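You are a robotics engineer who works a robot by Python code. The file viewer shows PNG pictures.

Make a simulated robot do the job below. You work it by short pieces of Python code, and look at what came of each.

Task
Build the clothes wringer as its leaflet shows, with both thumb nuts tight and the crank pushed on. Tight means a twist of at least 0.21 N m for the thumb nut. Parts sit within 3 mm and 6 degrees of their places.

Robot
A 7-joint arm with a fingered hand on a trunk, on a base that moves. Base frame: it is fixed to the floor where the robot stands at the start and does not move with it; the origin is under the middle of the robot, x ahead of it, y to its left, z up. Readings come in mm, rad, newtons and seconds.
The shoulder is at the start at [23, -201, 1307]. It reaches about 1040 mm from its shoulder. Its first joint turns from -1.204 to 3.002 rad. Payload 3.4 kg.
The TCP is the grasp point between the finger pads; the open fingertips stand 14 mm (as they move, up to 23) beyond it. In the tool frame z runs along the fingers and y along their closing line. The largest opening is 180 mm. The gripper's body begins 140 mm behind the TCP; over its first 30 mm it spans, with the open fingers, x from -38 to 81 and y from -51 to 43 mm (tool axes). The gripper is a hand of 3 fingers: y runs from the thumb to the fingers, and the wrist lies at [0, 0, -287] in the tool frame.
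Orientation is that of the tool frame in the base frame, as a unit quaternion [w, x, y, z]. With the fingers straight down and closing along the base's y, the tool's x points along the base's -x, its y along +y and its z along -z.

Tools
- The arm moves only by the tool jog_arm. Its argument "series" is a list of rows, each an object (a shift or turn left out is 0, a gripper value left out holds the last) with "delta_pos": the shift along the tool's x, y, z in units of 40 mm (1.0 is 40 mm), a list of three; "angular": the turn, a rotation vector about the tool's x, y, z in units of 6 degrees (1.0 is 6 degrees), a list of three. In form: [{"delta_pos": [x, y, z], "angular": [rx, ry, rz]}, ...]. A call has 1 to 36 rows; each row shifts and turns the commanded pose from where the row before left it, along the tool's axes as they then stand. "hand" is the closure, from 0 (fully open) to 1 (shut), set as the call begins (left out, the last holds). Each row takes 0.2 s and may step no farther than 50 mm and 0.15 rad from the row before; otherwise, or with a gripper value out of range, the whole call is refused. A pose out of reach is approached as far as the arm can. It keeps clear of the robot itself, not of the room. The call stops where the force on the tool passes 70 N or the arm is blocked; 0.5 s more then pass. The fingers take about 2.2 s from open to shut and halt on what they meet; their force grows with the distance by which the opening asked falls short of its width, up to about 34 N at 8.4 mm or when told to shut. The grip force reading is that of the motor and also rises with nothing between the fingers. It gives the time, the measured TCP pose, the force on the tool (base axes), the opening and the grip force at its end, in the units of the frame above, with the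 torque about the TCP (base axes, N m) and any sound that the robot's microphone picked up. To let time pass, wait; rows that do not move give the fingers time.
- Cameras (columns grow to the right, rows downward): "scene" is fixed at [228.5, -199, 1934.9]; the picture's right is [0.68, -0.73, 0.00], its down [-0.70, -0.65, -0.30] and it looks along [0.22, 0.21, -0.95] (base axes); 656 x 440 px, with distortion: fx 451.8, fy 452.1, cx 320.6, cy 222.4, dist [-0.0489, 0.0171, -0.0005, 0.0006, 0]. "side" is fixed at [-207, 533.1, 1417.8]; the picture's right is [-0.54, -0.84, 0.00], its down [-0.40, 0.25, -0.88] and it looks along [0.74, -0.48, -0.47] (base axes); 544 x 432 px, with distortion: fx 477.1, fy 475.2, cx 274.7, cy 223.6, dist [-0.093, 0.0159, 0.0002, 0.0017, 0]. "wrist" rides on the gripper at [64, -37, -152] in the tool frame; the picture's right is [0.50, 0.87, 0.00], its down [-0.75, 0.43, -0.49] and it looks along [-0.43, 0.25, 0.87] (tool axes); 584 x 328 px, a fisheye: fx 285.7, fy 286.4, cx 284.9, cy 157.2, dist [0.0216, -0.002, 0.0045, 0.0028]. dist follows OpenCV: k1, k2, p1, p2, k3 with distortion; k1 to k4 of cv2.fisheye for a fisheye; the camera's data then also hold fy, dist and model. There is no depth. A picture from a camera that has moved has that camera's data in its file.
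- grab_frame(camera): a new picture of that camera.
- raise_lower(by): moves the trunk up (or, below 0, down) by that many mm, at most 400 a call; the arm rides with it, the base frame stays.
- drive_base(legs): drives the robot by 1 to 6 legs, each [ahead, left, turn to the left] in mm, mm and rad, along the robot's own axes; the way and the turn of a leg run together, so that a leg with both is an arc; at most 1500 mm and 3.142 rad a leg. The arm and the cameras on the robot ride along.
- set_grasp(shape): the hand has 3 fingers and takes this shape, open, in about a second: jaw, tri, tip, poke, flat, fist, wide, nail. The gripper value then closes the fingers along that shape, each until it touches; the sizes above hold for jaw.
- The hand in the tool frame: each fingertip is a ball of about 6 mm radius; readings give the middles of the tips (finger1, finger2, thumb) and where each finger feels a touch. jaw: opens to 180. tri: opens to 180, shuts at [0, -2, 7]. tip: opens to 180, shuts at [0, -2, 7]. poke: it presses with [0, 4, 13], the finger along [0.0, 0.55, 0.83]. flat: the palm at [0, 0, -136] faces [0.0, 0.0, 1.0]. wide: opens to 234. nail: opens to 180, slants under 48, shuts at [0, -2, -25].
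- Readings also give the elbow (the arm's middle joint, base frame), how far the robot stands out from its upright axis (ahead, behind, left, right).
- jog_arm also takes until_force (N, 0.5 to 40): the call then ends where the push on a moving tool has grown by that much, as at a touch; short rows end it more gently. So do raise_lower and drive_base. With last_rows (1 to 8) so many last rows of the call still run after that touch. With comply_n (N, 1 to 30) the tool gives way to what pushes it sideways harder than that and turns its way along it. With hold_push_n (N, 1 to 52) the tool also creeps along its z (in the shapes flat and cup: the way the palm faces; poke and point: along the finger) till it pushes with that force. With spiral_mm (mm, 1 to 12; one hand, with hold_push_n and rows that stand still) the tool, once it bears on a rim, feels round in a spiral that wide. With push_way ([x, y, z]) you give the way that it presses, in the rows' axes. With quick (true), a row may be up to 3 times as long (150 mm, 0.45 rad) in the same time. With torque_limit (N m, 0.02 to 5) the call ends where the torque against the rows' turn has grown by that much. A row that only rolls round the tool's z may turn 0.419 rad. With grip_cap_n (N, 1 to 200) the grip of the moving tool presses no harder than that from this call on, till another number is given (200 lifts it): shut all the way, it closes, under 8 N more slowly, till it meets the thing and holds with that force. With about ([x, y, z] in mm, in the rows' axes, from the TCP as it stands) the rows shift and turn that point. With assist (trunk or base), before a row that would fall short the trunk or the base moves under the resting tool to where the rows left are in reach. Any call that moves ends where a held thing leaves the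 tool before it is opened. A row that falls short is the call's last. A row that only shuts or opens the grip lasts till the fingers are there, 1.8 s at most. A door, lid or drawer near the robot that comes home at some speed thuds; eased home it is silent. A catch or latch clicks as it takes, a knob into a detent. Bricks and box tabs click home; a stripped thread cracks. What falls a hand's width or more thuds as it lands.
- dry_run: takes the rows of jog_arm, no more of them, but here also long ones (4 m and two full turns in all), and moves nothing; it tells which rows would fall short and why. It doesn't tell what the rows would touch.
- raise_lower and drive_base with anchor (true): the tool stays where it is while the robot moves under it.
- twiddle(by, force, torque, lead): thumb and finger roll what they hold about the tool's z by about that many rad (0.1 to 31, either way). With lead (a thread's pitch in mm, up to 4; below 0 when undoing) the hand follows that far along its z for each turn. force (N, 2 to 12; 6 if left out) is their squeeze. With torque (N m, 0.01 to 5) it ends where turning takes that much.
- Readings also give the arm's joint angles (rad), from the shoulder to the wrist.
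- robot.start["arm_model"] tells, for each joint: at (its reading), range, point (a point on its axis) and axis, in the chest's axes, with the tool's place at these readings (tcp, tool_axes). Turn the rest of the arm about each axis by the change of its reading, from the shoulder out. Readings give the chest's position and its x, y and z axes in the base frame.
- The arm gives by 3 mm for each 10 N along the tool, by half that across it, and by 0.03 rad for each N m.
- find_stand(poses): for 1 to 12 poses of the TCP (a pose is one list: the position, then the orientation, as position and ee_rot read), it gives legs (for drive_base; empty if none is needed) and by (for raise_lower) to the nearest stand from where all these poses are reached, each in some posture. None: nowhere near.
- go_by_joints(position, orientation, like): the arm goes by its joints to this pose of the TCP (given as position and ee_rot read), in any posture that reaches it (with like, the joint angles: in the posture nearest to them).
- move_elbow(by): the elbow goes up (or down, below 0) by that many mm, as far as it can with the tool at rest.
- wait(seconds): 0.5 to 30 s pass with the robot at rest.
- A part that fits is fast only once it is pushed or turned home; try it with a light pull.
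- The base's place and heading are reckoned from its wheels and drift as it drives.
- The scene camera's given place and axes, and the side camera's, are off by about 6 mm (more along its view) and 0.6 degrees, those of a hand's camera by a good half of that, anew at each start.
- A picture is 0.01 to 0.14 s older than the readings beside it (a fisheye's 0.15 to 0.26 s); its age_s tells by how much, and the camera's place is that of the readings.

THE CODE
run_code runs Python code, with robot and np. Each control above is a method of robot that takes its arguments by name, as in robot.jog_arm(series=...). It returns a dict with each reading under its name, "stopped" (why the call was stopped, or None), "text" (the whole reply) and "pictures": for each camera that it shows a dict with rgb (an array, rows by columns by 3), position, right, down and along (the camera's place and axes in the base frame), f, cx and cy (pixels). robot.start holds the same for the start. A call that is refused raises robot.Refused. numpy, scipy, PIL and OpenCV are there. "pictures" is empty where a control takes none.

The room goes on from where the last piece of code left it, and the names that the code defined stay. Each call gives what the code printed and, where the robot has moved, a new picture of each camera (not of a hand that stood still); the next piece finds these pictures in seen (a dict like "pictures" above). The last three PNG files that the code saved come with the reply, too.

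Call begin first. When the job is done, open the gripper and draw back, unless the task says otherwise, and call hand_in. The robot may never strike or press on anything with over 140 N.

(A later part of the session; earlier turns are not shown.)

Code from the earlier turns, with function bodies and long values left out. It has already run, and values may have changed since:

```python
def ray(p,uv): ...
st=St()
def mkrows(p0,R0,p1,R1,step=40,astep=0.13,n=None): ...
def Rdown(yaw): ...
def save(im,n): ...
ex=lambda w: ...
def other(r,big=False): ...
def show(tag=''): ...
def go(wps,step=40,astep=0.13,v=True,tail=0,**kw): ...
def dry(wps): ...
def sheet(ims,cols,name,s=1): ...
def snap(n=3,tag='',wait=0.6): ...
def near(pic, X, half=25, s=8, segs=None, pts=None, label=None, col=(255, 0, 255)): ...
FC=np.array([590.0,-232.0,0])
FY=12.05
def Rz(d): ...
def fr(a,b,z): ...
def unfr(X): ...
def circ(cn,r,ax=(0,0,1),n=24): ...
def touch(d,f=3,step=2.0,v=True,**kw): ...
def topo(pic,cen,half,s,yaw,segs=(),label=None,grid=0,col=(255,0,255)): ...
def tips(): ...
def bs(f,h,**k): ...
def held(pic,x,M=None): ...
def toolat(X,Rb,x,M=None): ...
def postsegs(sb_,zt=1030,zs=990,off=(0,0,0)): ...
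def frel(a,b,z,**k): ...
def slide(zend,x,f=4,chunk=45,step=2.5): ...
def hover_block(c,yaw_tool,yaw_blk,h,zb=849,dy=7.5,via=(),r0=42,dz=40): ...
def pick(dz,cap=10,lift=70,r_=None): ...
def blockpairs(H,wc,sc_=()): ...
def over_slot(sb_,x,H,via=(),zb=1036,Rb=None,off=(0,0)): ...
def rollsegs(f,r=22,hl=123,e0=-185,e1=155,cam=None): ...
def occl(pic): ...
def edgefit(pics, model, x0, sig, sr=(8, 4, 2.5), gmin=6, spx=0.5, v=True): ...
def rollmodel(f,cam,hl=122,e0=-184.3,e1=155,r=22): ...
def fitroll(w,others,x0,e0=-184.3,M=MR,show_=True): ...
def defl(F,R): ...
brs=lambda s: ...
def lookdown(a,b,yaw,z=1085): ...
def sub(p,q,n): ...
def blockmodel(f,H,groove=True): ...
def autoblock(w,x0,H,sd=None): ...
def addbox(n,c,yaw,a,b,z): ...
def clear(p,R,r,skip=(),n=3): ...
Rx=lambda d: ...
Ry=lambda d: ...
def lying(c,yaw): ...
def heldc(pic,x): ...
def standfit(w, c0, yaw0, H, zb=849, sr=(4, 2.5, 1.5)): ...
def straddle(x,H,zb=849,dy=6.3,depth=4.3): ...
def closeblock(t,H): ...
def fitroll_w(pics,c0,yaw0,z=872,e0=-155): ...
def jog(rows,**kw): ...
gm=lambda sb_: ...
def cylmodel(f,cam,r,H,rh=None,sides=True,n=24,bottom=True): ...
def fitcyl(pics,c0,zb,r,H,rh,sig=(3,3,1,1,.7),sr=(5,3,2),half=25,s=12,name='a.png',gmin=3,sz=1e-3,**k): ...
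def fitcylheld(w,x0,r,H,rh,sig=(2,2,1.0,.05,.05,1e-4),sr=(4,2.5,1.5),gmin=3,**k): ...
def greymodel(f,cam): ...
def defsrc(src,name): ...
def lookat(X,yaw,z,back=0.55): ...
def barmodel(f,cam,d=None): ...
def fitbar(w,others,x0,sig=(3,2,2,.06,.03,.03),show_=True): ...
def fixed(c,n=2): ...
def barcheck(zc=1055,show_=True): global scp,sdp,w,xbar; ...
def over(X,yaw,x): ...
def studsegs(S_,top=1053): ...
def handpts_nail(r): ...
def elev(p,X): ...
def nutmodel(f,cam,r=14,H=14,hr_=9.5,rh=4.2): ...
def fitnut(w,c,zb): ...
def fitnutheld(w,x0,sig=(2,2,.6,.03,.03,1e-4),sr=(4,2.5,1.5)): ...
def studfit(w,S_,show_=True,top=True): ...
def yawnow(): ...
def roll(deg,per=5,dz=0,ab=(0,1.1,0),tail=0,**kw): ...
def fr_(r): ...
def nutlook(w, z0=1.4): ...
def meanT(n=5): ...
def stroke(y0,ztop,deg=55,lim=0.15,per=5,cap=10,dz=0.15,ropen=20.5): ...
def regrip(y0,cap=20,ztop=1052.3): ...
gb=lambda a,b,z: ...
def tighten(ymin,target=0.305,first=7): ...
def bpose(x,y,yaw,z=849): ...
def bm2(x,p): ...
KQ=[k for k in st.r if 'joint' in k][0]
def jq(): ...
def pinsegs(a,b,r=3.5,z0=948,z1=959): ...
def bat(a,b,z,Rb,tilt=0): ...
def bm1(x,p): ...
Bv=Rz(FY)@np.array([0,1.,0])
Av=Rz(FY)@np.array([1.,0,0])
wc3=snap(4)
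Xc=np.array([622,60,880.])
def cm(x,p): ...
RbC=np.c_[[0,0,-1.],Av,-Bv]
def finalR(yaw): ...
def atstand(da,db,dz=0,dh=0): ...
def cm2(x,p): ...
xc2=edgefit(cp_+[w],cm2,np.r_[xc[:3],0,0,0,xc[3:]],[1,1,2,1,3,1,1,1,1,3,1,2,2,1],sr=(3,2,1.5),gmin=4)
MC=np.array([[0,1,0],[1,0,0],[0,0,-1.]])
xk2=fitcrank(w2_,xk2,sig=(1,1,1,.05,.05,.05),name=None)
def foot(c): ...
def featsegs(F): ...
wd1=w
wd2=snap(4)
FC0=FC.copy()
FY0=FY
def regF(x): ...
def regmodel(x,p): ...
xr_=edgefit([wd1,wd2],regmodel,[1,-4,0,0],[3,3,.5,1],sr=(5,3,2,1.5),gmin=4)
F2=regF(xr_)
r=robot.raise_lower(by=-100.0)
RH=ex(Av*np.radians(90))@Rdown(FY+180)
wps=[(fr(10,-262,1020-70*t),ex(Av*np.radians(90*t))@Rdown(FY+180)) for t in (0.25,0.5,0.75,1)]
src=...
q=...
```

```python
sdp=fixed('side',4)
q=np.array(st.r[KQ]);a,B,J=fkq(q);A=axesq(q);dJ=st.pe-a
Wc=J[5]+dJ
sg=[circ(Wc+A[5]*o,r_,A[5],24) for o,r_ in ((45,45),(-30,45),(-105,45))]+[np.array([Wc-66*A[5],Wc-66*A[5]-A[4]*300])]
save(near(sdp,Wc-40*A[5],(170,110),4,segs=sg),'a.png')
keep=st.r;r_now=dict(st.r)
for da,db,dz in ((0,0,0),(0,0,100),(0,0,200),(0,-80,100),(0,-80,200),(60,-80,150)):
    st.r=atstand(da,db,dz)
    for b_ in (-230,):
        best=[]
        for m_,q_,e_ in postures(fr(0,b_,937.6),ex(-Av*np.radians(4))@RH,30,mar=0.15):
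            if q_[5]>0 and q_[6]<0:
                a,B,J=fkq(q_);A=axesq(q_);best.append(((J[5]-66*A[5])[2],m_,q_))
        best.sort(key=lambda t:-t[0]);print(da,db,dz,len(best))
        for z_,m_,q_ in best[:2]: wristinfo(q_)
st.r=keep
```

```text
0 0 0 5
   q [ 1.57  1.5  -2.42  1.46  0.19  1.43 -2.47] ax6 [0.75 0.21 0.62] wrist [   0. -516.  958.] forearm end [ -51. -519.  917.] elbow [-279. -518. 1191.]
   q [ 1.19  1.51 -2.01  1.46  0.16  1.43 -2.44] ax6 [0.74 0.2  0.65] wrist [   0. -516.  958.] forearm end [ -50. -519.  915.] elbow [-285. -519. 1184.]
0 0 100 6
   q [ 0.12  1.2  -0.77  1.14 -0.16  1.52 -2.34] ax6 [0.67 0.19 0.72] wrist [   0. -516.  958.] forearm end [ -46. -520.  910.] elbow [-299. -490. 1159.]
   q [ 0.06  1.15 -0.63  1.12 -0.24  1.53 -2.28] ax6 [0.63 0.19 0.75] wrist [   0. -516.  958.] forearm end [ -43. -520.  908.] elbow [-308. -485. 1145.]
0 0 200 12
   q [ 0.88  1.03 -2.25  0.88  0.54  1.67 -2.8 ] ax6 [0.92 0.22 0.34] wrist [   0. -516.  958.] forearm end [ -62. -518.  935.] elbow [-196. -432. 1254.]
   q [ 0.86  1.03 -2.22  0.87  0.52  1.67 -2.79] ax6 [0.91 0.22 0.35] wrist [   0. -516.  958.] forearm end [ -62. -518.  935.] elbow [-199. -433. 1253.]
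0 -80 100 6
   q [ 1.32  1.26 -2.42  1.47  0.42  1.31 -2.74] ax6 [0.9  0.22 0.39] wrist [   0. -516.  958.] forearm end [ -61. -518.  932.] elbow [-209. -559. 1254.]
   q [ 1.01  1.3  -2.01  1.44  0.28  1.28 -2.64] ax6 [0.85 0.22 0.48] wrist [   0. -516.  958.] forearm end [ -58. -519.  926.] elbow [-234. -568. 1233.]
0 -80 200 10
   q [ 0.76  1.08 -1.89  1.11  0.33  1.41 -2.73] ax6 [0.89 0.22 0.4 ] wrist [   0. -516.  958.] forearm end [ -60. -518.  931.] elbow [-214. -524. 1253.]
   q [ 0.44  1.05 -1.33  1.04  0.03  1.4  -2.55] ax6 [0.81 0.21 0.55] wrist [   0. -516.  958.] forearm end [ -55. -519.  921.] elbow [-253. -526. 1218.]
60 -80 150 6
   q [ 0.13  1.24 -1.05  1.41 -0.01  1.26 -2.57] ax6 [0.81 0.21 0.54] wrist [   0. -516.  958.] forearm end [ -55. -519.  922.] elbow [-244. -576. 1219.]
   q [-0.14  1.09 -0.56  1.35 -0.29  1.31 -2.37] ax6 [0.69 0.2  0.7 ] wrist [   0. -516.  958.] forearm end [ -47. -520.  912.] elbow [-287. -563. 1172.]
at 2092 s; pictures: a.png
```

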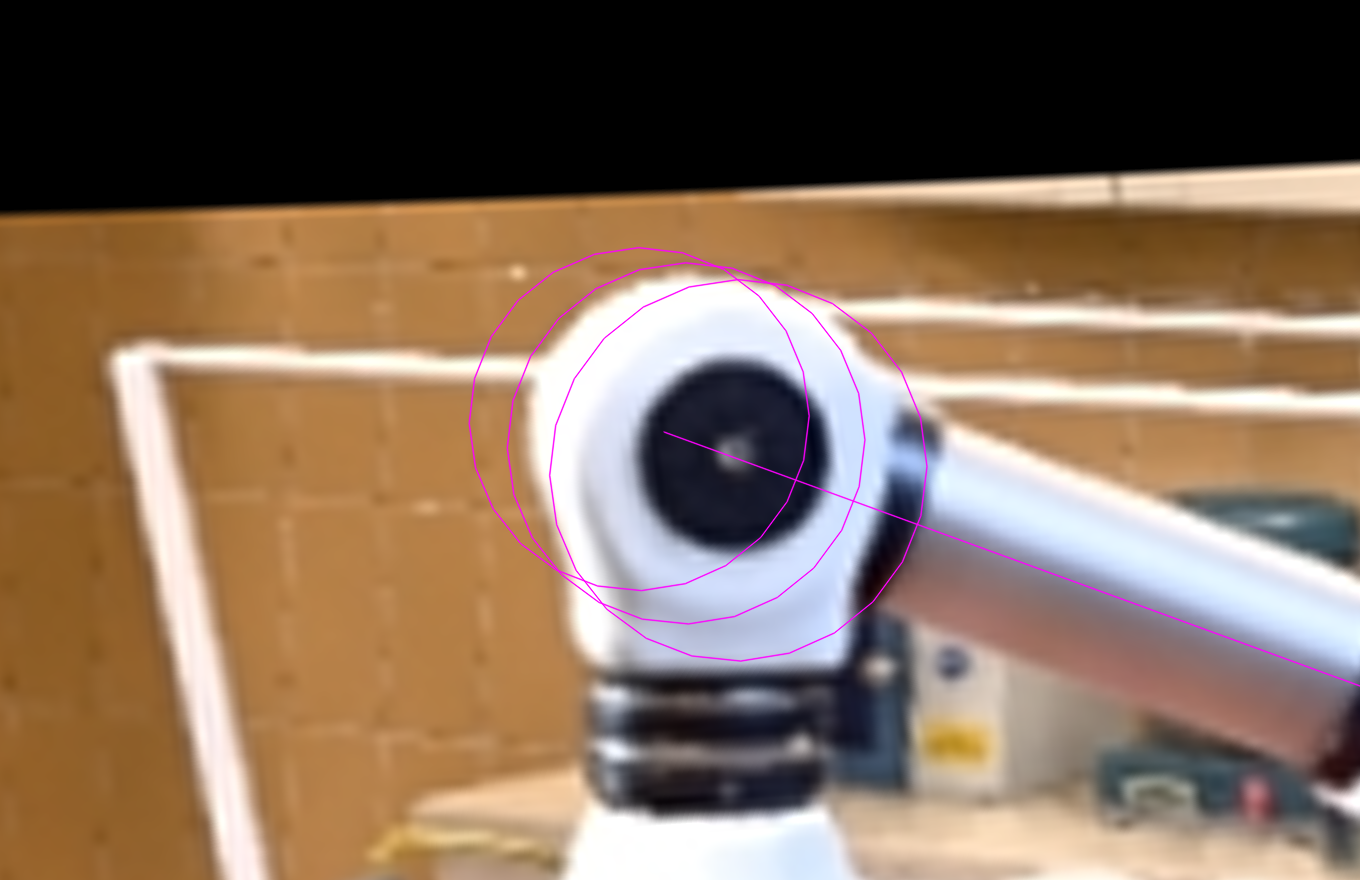

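```python
def RT(deg): return ex(Av*np.radians(deg))@Rdown(FY+180)
WD=[]
for t,z_ in ((25,1010),(50,995),(70,985),(86,978)):
    go([(fr(5,-258,z_),RT(t))],step=15,astep=0.07,v=False); wristinfo(st.r[KQ]); tips()
    WD.append(snap(4))
sdp=fixed('side',5);scp=fixed('scene',5);w=WD[-1]
xk3=fitcrank(w,xk2,sig=(1,1,1,.05,.05,.05))
sheet([near(p_,F2(0,-175,937.6),28,7,segs=shaftsegs([0.1,937.7,-182.5,6],p_,F2)) for p_ in WD],4,'b.png')
```

```text
q [ 0.92  1.65 -0.83  1.78 -1.12  1.43 -1.21] ax6 [-0.52  0.76  0.39] wrist [   2. -371. 1274.] forearm end [  25. -427. 1248.] elbow [-316. -531. 1240.]
   tips [[14.1, 10.7, 6.9], [-11.3, 10.4, 7.0], [0.4, -14.0, 5.8]] touch [[11.2, 9.7, 7.1], [-9.4, 9.1, 7.4], [0.9, -9.6, 7.4]] w 20.4 ff 16.0
   q [ 0.86  1.75 -1.16  1.67 -0.55  1.22 -1.75] ax6 [0.04 0.66 0.75] wrist [   2. -470. 1183.] forearm end [ -10. -512. 1134.] elbow [-344. -536. 1255.]
   tips [[14.1, 10.7, 6.9], [-11.3, 10.4, 7.0], [0.4, -14.0, 5.8]] touch [[10.2, 8.9, 7.2], [-9.1, 9.2, 7.2], [1.0, -10.0, 6.8]] w 20.4 ff 15.6
   q [ 0.82  1.69 -1.37  1.57 -0.15  1.31 -2.12] ax6 [0.45 0.4  0.8 ] wrist [   2. -521. 1088.] forearm end [ -33. -541. 1036.] elbow [-330. -534. 1232.]
   tips [[14.1, 10.7, 6.9], [-11.3, 10.4, 7.0], [-0.1, -14.2, 6.7]] touch [[11.4, 10.3, 6.9], [-8.9, 9.3, 5.7], [1.1, -10.5, 6.9]] w 19.9 ff 16.2
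   q [ 0.75  1.58 -1.47  1.46  0.1   1.47 -2.34] ax6 [0.66 0.2  0.72] wrist [   2. -538. 1003.] forearm end [ -44. -542.  955.] elbow [-305. -528. 1198.]
   tips [[14.1, 10.7, 6.9], [-11.3, 10.4, 7.0], [-0.1, -14.2, 6.7]] touch [[10.7, 8.8, 7.0], [-8.6, 9.0, 6.3], [0.8, -10.0, 7.5]] w 19.6 ff 15.3
n [43] med px 0.16
t [ 1.12  1.76 20.36] deg [ 5.16 -0.51  3.15]
at 2102 s; pictures: scene, wrist, side, a.png, b.png
```

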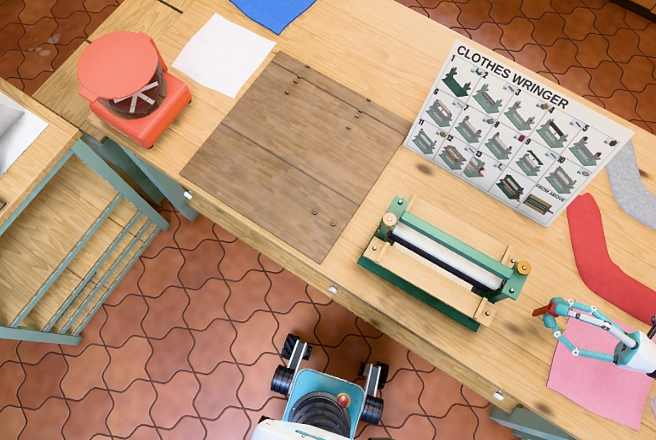

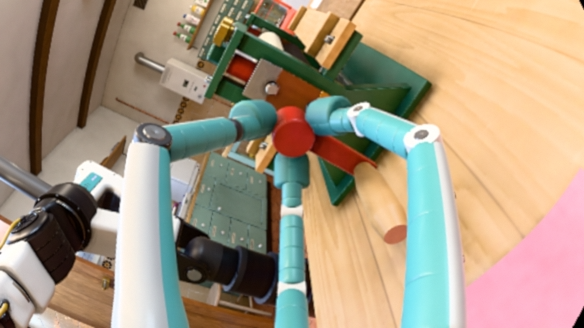

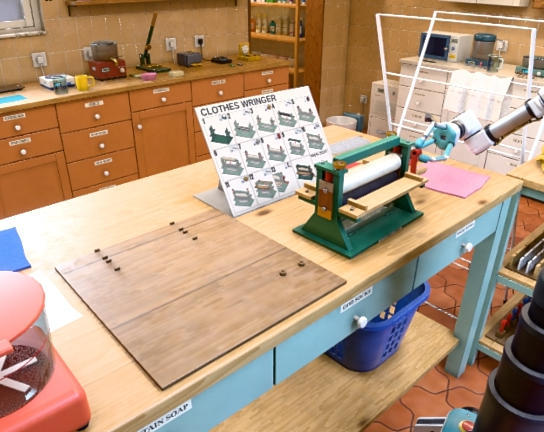

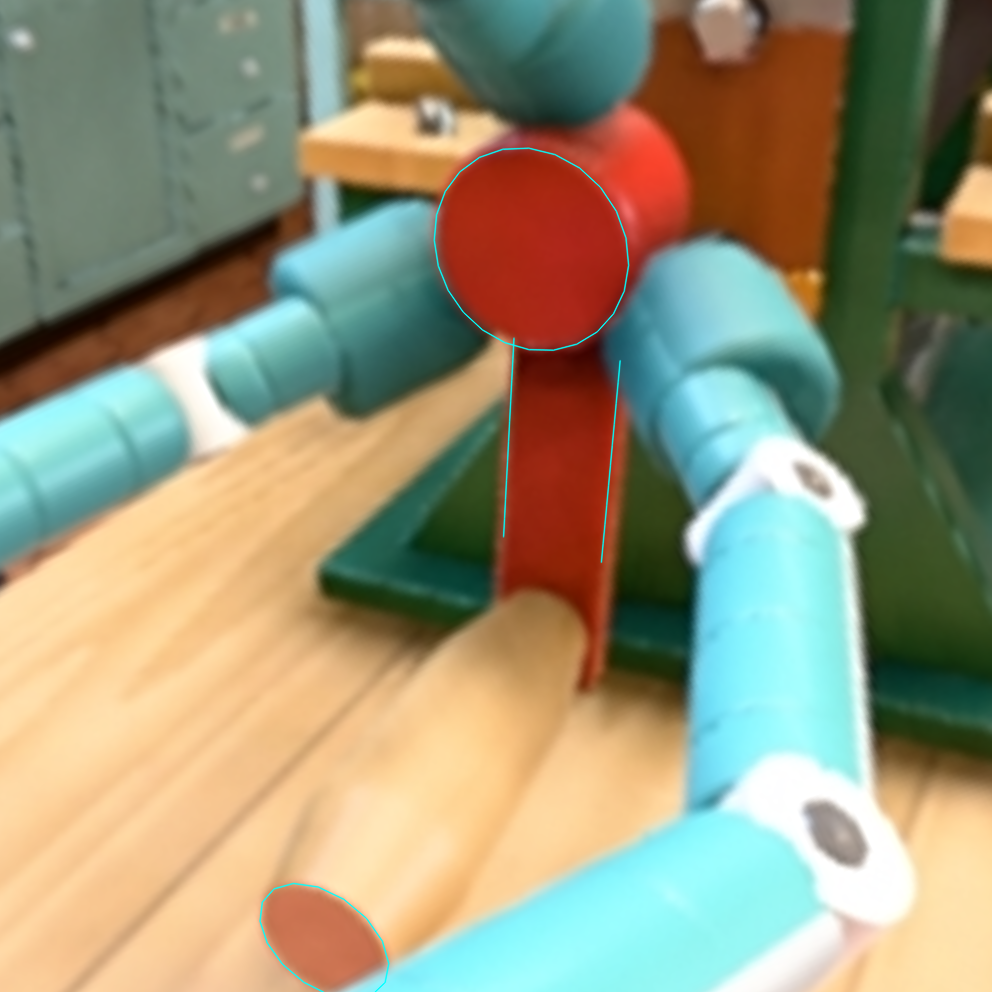

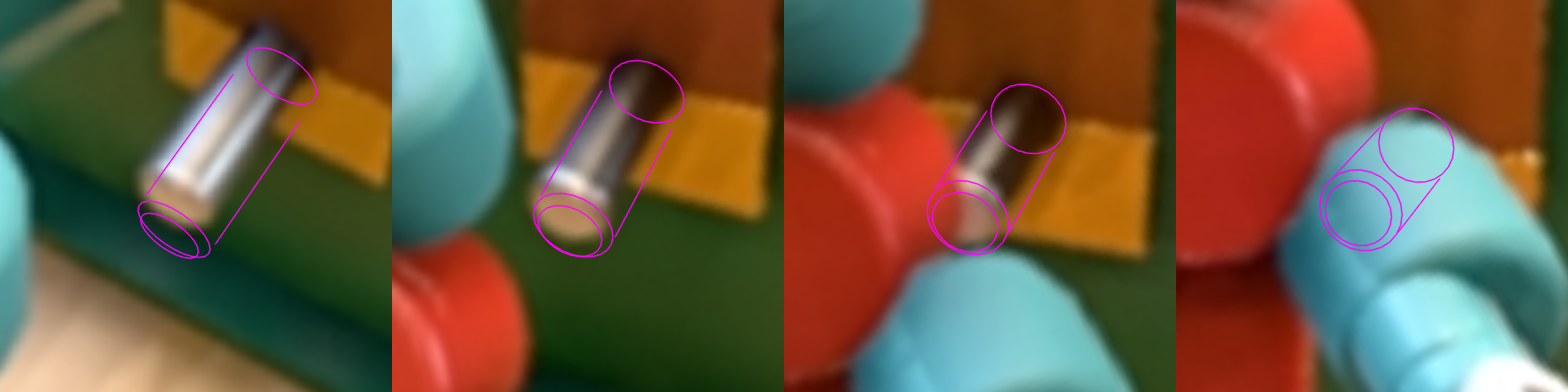

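```python
def cat(X): return toolat(X,RbC,xk3,MC)
p_,R_=cat(fr(0,-215,937.7));print(unfr(p_),unfr(p_-287*R_[:,2]))
WE=[]
for a_,b_,z_ in ((-22,-225,948),(20,-225,943),(0,-213,938)):
    go([cat(fr(a_,b_,z_))],step=8,v=False,until_force=4); wristinfo(st.r[KQ]); WE.append(snap(5))
Xs=fr(0,-180,937.6)
pl=[WD[0],WD[1]]+WE
sheet([near(p_,Xs,25,10,segs=shaftsegs([0.1,937.7,-182.5,6],p_)[2:3]) for p_ in pl],3,'a.png')
```

```text
[  -1.45  -235.11   941.209] [  -4.721 -520.935  966.943]
   q [ 0.7   1.61 -1.51  1.56  0.13  1.4  -2.49] ax6 [0.73 0.21 0.65] wrist [ -30. -525.  981.] forearm end [ -81. -528.  938.] elbow [-315. -531. 1207.]
   q [ 0.73  1.51 -1.46  1.41  0.1   1.44 -2.4 ] ax6 [0.67 0.2  0.71] wrist [  13. -525.  976.] forearm end [ -34. -529.  929.] elbow [-290. -521. 1177.]
   q [ 0.7   1.55 -1.48  1.5   0.11  1.39 -2.45] ax6 [0.71 0.21 0.67] wrist [  -8. -513.  971.] forearm end [ -56. -517.  927.] elbow [-299. -525. 1187.]
at 2110 s; pictures: scene, wrist, side, a.png
```

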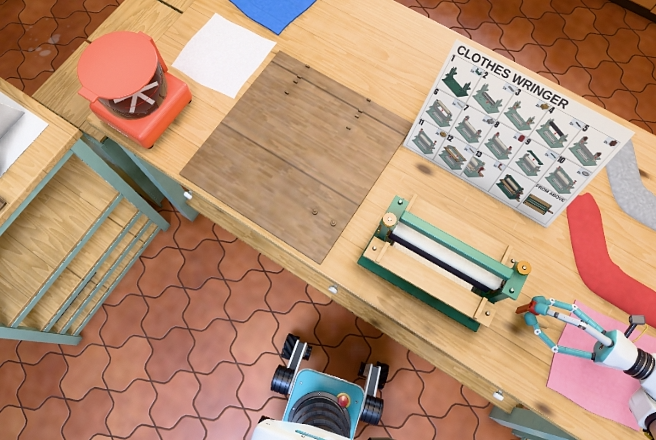

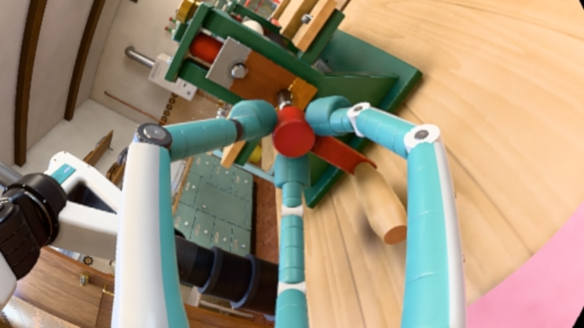

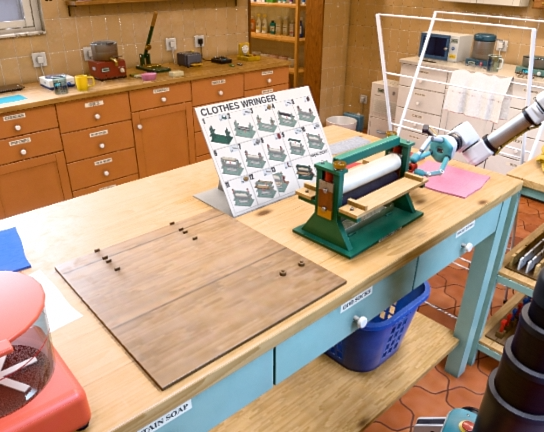

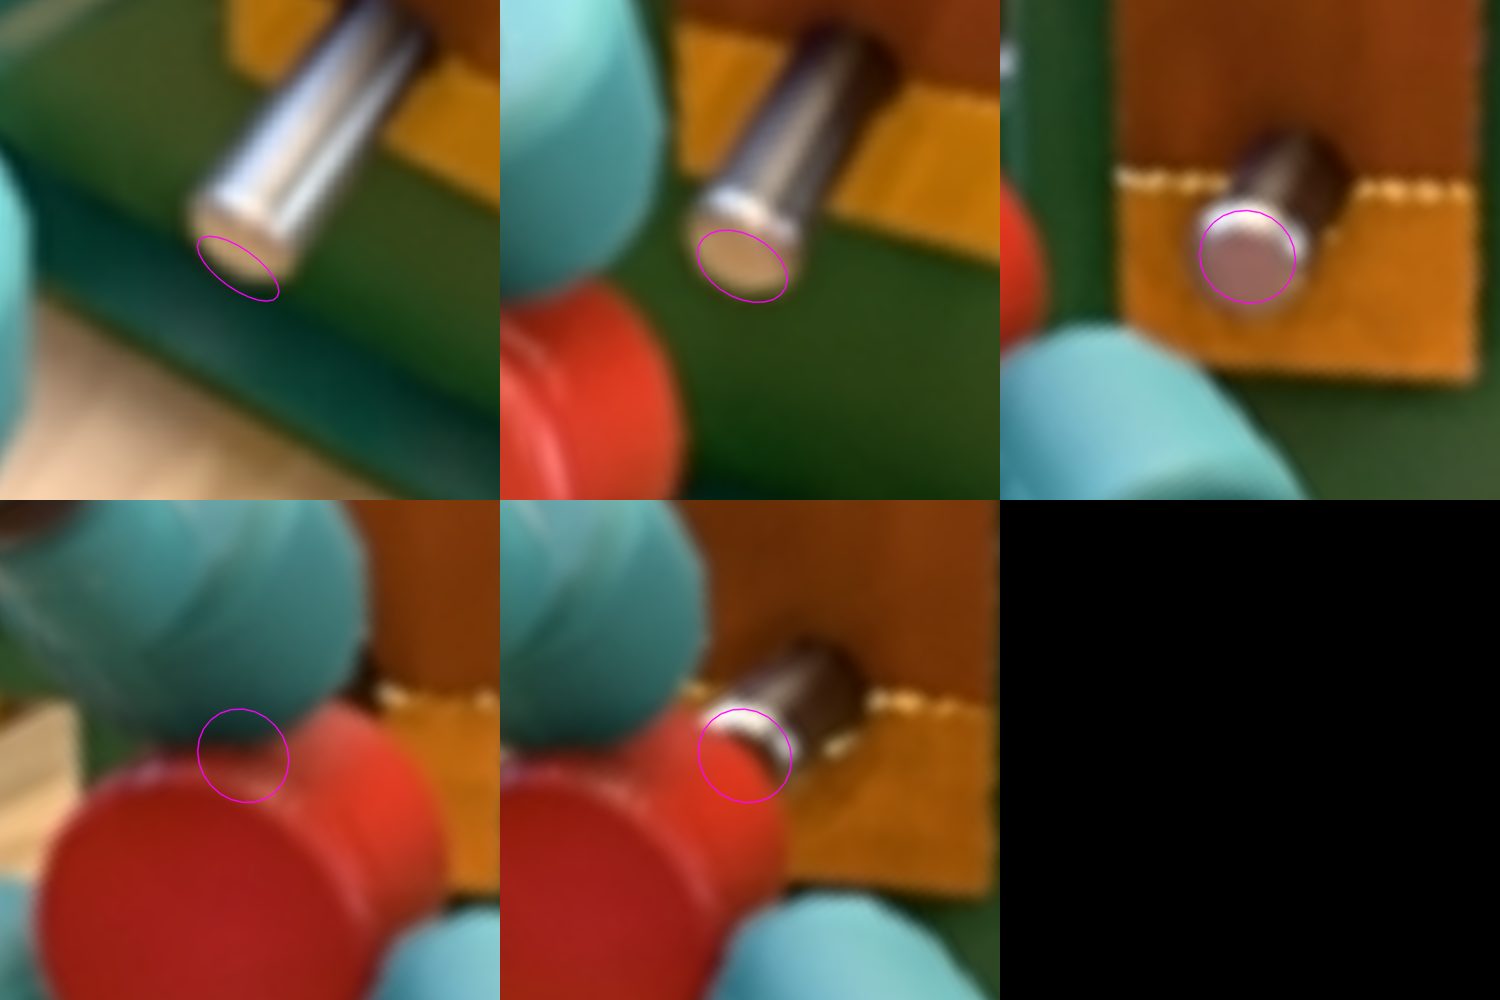

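```python
XT,e_=meet([nray(WD[0],Xs,25,10,240,248),nray(WD[1],Xs,25,10,241,257),nray(WE[0],Xs,25,10,245,264),nray(WE[2],Xs,25,10,241,267)]);print(unfr(XT),e_)
w=WE[2];sdp=fixed('side',8);scp=fixed('scene',8)
src='''
def crankfull(f,cam):
    S=crankmodel(f,cam,DC,bottom=False);o=f(0,0,0);ax=f(0,0,1)-o
    def sil(c,prof):
        d=cam-c;d=d-ax*(ax@d);D=np.linalg.norm(d);d/=D;e=np.cross(ax,d)
        return [np.array([c+ax*z+r*(d*(r/D)+s*e*np.sqrt(1-(r/D)**2)) for z,r in prof]) for s in(-1,1)]
    S+=sil(o,[(z,DC[0]) for z in np.linspace(1,23,5)])+[circ(o+ax*0.5,DC[0],ax,24)]
    S+=sil(f(DC[5],0,0),[(z,np.interp(z,HP[0],HP[1])) for z in np.linspace(12,72,13)])
    for s in(-1,1): S.append(sub(f(18,s*DC[2],0),f(70,s*DC[2],0),8))
    return S
'''
HP=([7.6,20,36,58,75.2],[7.0,9.3,10.6,11.0,8.2])
defsrc(src,'crankfull')
xk4=fitcrank(w,xk3,sig=(1,1,.7,.03,.03,.03),name=None)
g=held(w,xk4,MC);c_=g(30,0,30);print(unfr(g(0,0,0)))
f_=lambda a,b,z:np.array([xc2[0],xc2[1],849.5])+Rz(xc2[2])@np.array([a,b,z],float)
sheet([near(p_,c_,60,6,segs=crankfull(g,p_['position']),col=(0,255,255)) for p_ in (w,sdp,scp)]+[near(wc3,Xc,60,6,segs=crankfull(f_,wc3['position']),col=(0,255,255))],2,'a.png')
```

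```text
[  -1.061 -179.56   935.836] [0.42, 0.09, 0.48, 0.2]
n [41] med px 0.14
t [ 0.75  1.69 20.1 ] deg [ 5.86 -1.38  4.25]
[  -0.367 -213.303  938.095]
at 2110 s; pictures: a.png
```

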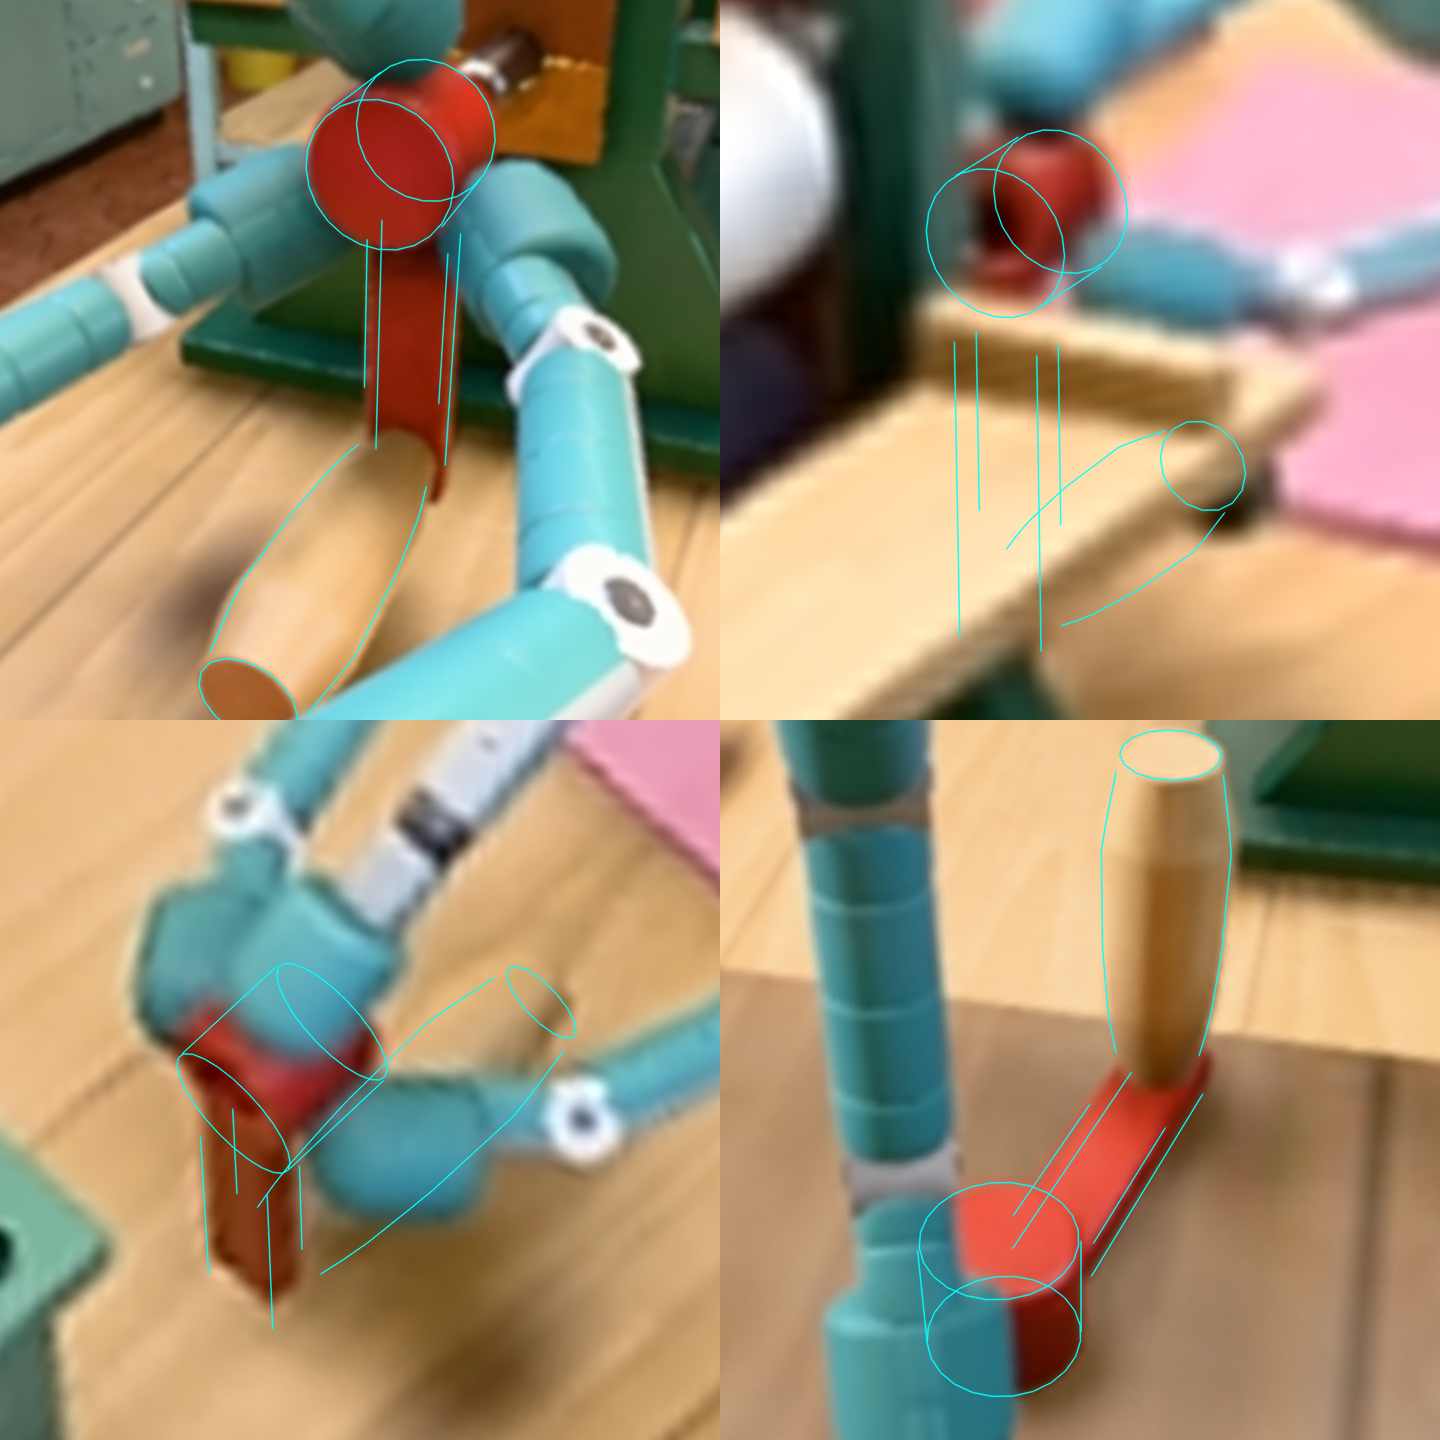

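```python
xk=np.r_[0.5*(xk3[:3]+xk4[:3]),0.5*(xk3[3:]+xk4[3:])]
UT=unfr(XT)
def cat(X): return toolat(X,RbC,xk,MC)
go([cat(XT-Bv*8)],step=3,until_force=3); wristinfo(st.r[KQ])
src='''
def blocksegs2(F):
    return [np.array([F(a,-151,z) for a,z in ((-16,938),(16,938),(16,921),(-16,921),(-16,938))]),np.array([F(a,-151,z) for a,z in ((-16,938),(-16,983),(16,983),(16,938))])]
def crankcheck(fit=True):
    global w,sdp,scp,xk
    w=snap(5);sdp=fixed('side',6);scp=fixed('scene',6)
    if fit: xk=fitcrank(w,xk,sig=(.7,.7,.5,.02,.02,.03),name=None)
    g=held(w,xk,MC);off=fr(0.1,-182.5,937.7)-XT;g2=lambda a,b,z:g(a,b,z)+off;F=lambda a,b,z:fr(a,b,z)-off
    print('mouth - tip',((g(0,0,0)-XT)@Rz(FY)).round(2),'axis',((g(0,0,0)-g(0,0,1))@Rz(FY)).round(3),'arm',((g(1,0,0)-g(0,0,0))@Rz(FY)).round(3))
    def two(p,c,h,s,s1,s2):
        im=near(p,c,h,s,segs=s1,col=(255,255,0));im2=near(p,c,h,s,segs=s2,col=(0,255,255));im0=near(p,c,h,s);m=np.abs(im2.astype(int)-im0).sum(2)>0;im[m]=im2[m];return im
    sh=[0.1,937.7,-182.5,6]
    sheet([two(w,XT,30,12,shaftsegs(sh,w,F)+blocksegs2(F),crankfull(g,w['position'])),near(w,XT,30,12),two(scp,g2(25,0,25),55,6.5,shaftsegs(sh,scp),crankfull(g2,scp['position'])),two(sdp,g2(25,0,25),55,6.5,shaftsegs(sh,sdp),crankfull(g2,sdp['position']))],2,'a.png')
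'''
defsrc(src,'crankcheck')
crankcheck()
```

```text
t 2112.1 est [ 630.9 -435.4  939.4] read [630.8, -435.0, 939.4] F [-0.6, -0.5, -1.6] T [0.03, -0.01, -0.05] w 19.8 ff 16.7 
    > touch: [[10.8, 9.8, 6.7], [-9.4, 9.1, 7.0], [0.6, -10.1, 6.9]]
   q [ 0.7   1.55 -1.47  1.58  0.12  1.3  -2.48] ax6 [0.71 0.21 0.67] wrist [ -12. -488.  971.] forearm end [ -61. -491.  927.] elbow [-300. -525. 1189.]
n [44] med px 0.22
t [ 0.65  1.65 20.09] deg [ 5.85 -1.3   4.08]
mouth - tip [-0.29 -8.06  0.06] axis [-0.006  1.     0.006] arm [-0.007  0.006 -1.   ]
at 2113 s; pictures: scene, wrist, side, a.png
```

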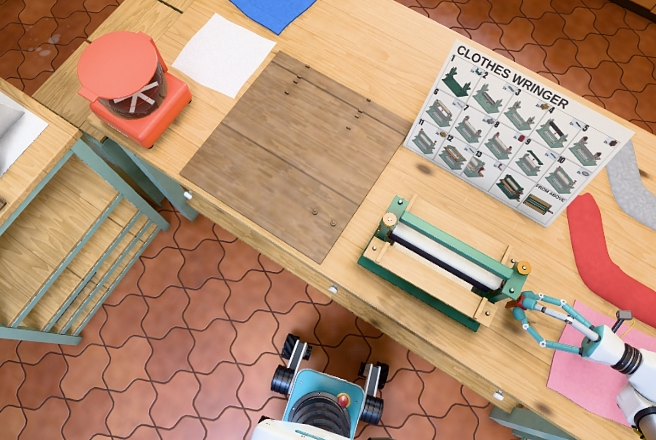

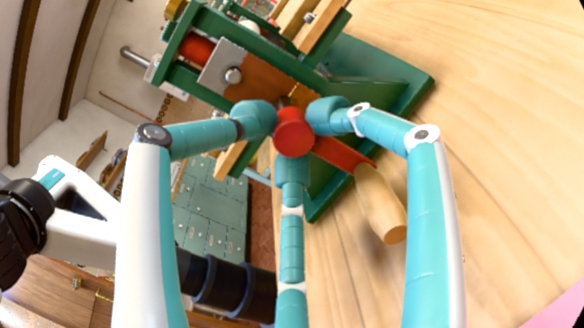

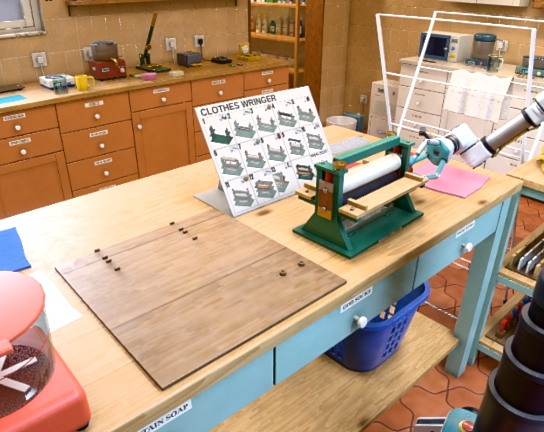

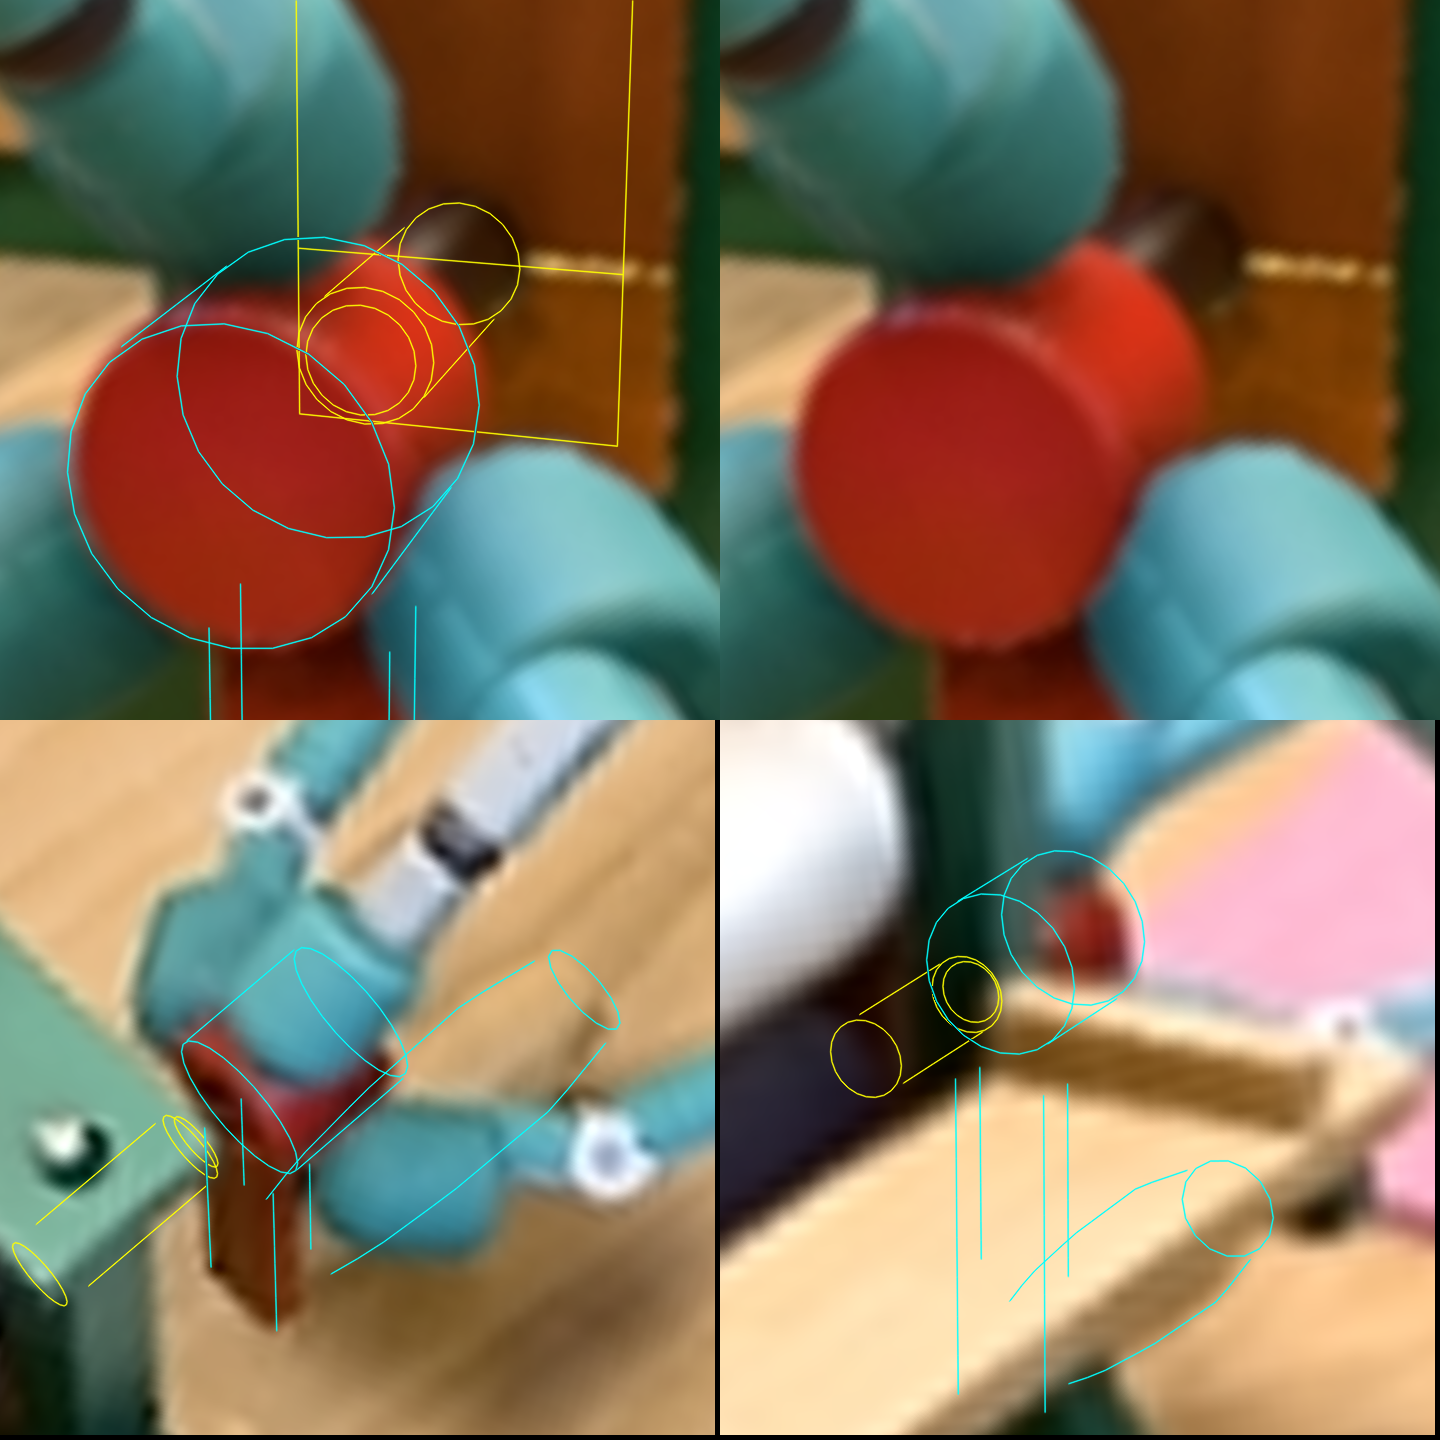

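```python
print('F0',meanT(3))
def depth(): 
    return ((st.pe+st.Re@xk[:3]-XT)@Rz(FY)).round(2)
def snd(r): return [l for l in r['text'].split('\n') if 'sound' in l or 'heard' in l or 'click' in l]
r=touch(Bv*16,3,1.0); print(depth(),snd(r)); T,F=meanT(3);print(T@Rz(FY),F@Rz(FY))
crankcheck()
```

```text
F0 (array([ 0.01 ,  0.017, -0.003]), array([-0.2, -0.3, -1.1]))
touch t 2117.2 est [ 629.5 -426.3  939.2] read [630.0, -426.2, 938.9] F [0.3, 0.4, -0.7] T [0.04, -0.04, -0.02] w 20.2 ff 15.8 STOP:stopped in row 12: the force on the tool changed by as much as was asked; the commanded pose now lies on the row's line, as far along as the tool got
    > touch: [[10.8, 9.0, 6.1], [-9.2, 8.6, 7.3], [1.4, -10.4, 7.3]]
[ 0.24  1.12 -0.19] []
[ 0.001 -0.007 -0.01 ] [-0.056  0.216 -1.3  ]
n [43] med px 0.2
t [ 0.61  1.52 19.99] deg [ 6.07 -1.14  4.19]
mouth - tip [ 0.18  1.03 -0.05] axis [-0.003  1.     0.01 ] arm [-0.009  0.01  -1.   ]
at 2119 s; pictures: scene, wrist, side, a.png
```

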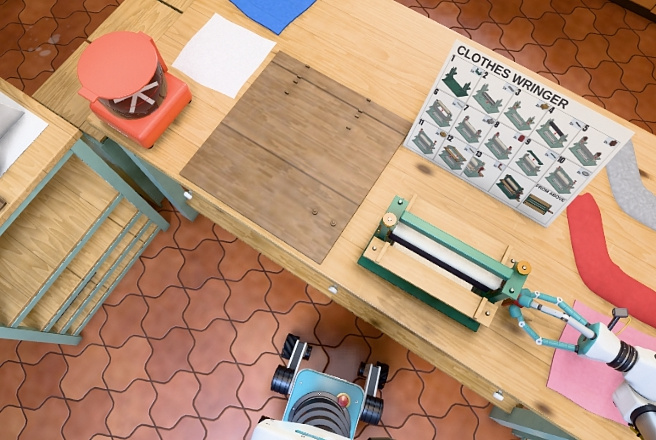

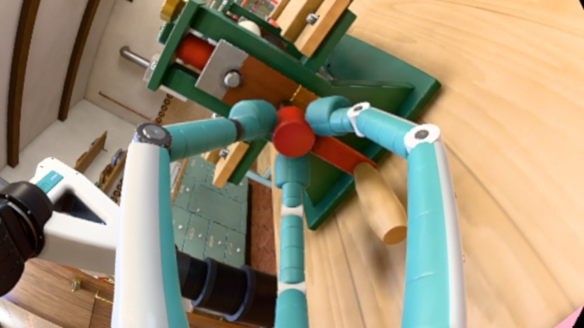

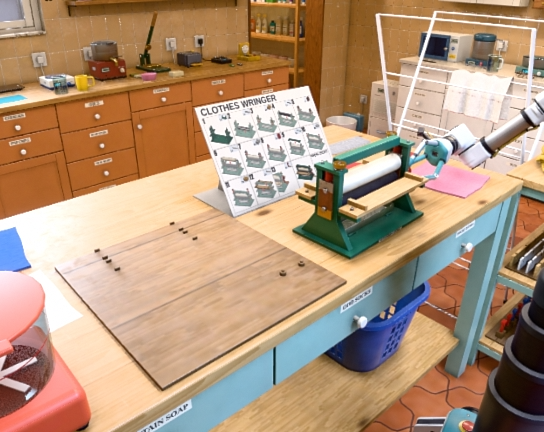

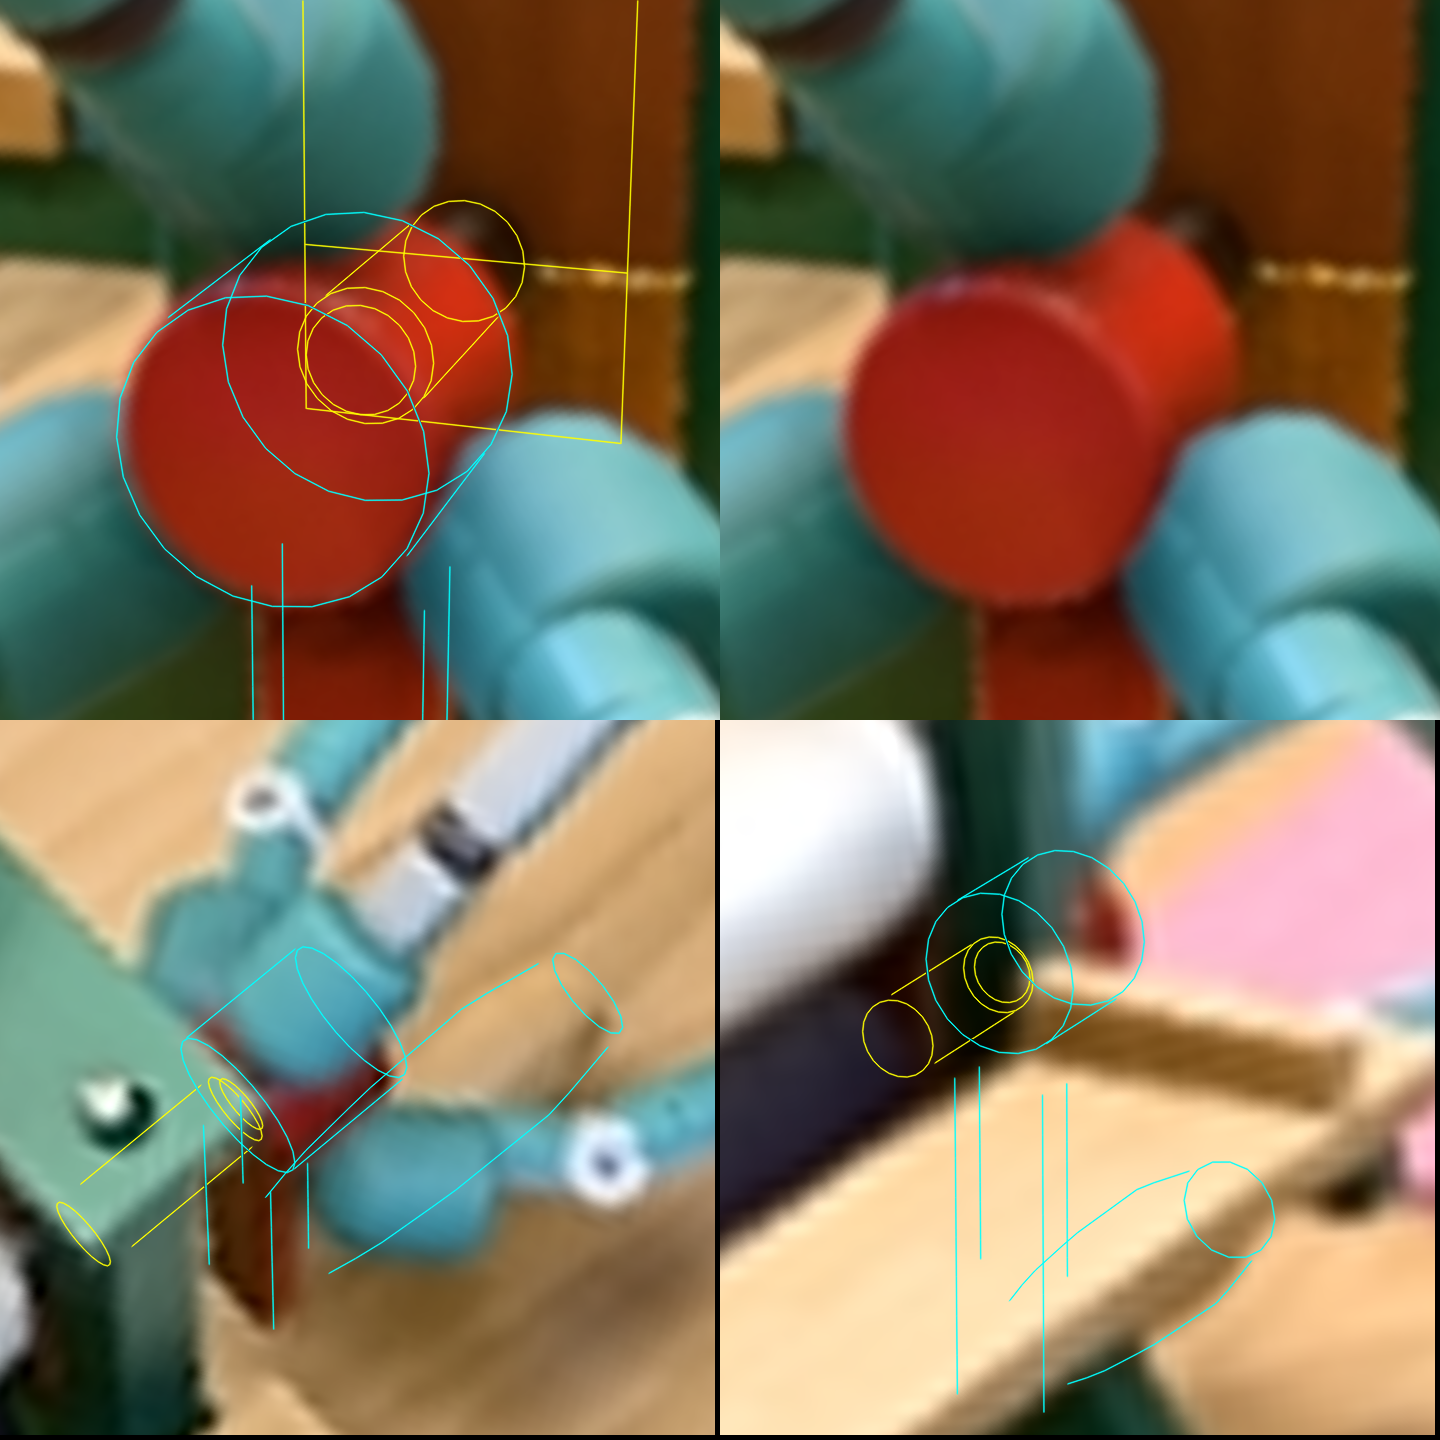

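```python
def push(d,n=2,**kw):
    r=jog(mkrows(st.pe,st.Re,st.pe+Rz(FY)@np.array(d,float),st.Re,n=n),**kw);T,F=meanT(3)
    print('depth',depth(),'F',(F@Rz(FY)).round(1),'T',(T@Rz(FY)).round(3),'tips z',np.array(st.r['fingertips'])[:,2],r['stopped'],snd(r));return F@Rz(FY)
push([0,1.2,0]);push([0,1.2,0]);push([0,1.0,0])
```

```text
depth [ 0.18  2.23 -0.05] F [-0.4 -0.8  0. ] T [ 0.052 -0.008  0.01 ] tips z [6.9 6.3 6.6] None []
depth [-0.07  3.49 -0.14] F [ 0.3 -0.2 -1.3] T [ 0.02  -0.004  0.013] tips z [6.9 6.3 6.2] None []
depth [-0.19  4.59 -0.42] F [-0.1 -1.  -0.3] T [ 0.029 -0.006 -0.017] tips z [6.9 6.3 5.3] None []
at 2127 s; pictures: scene, wrist, side
```

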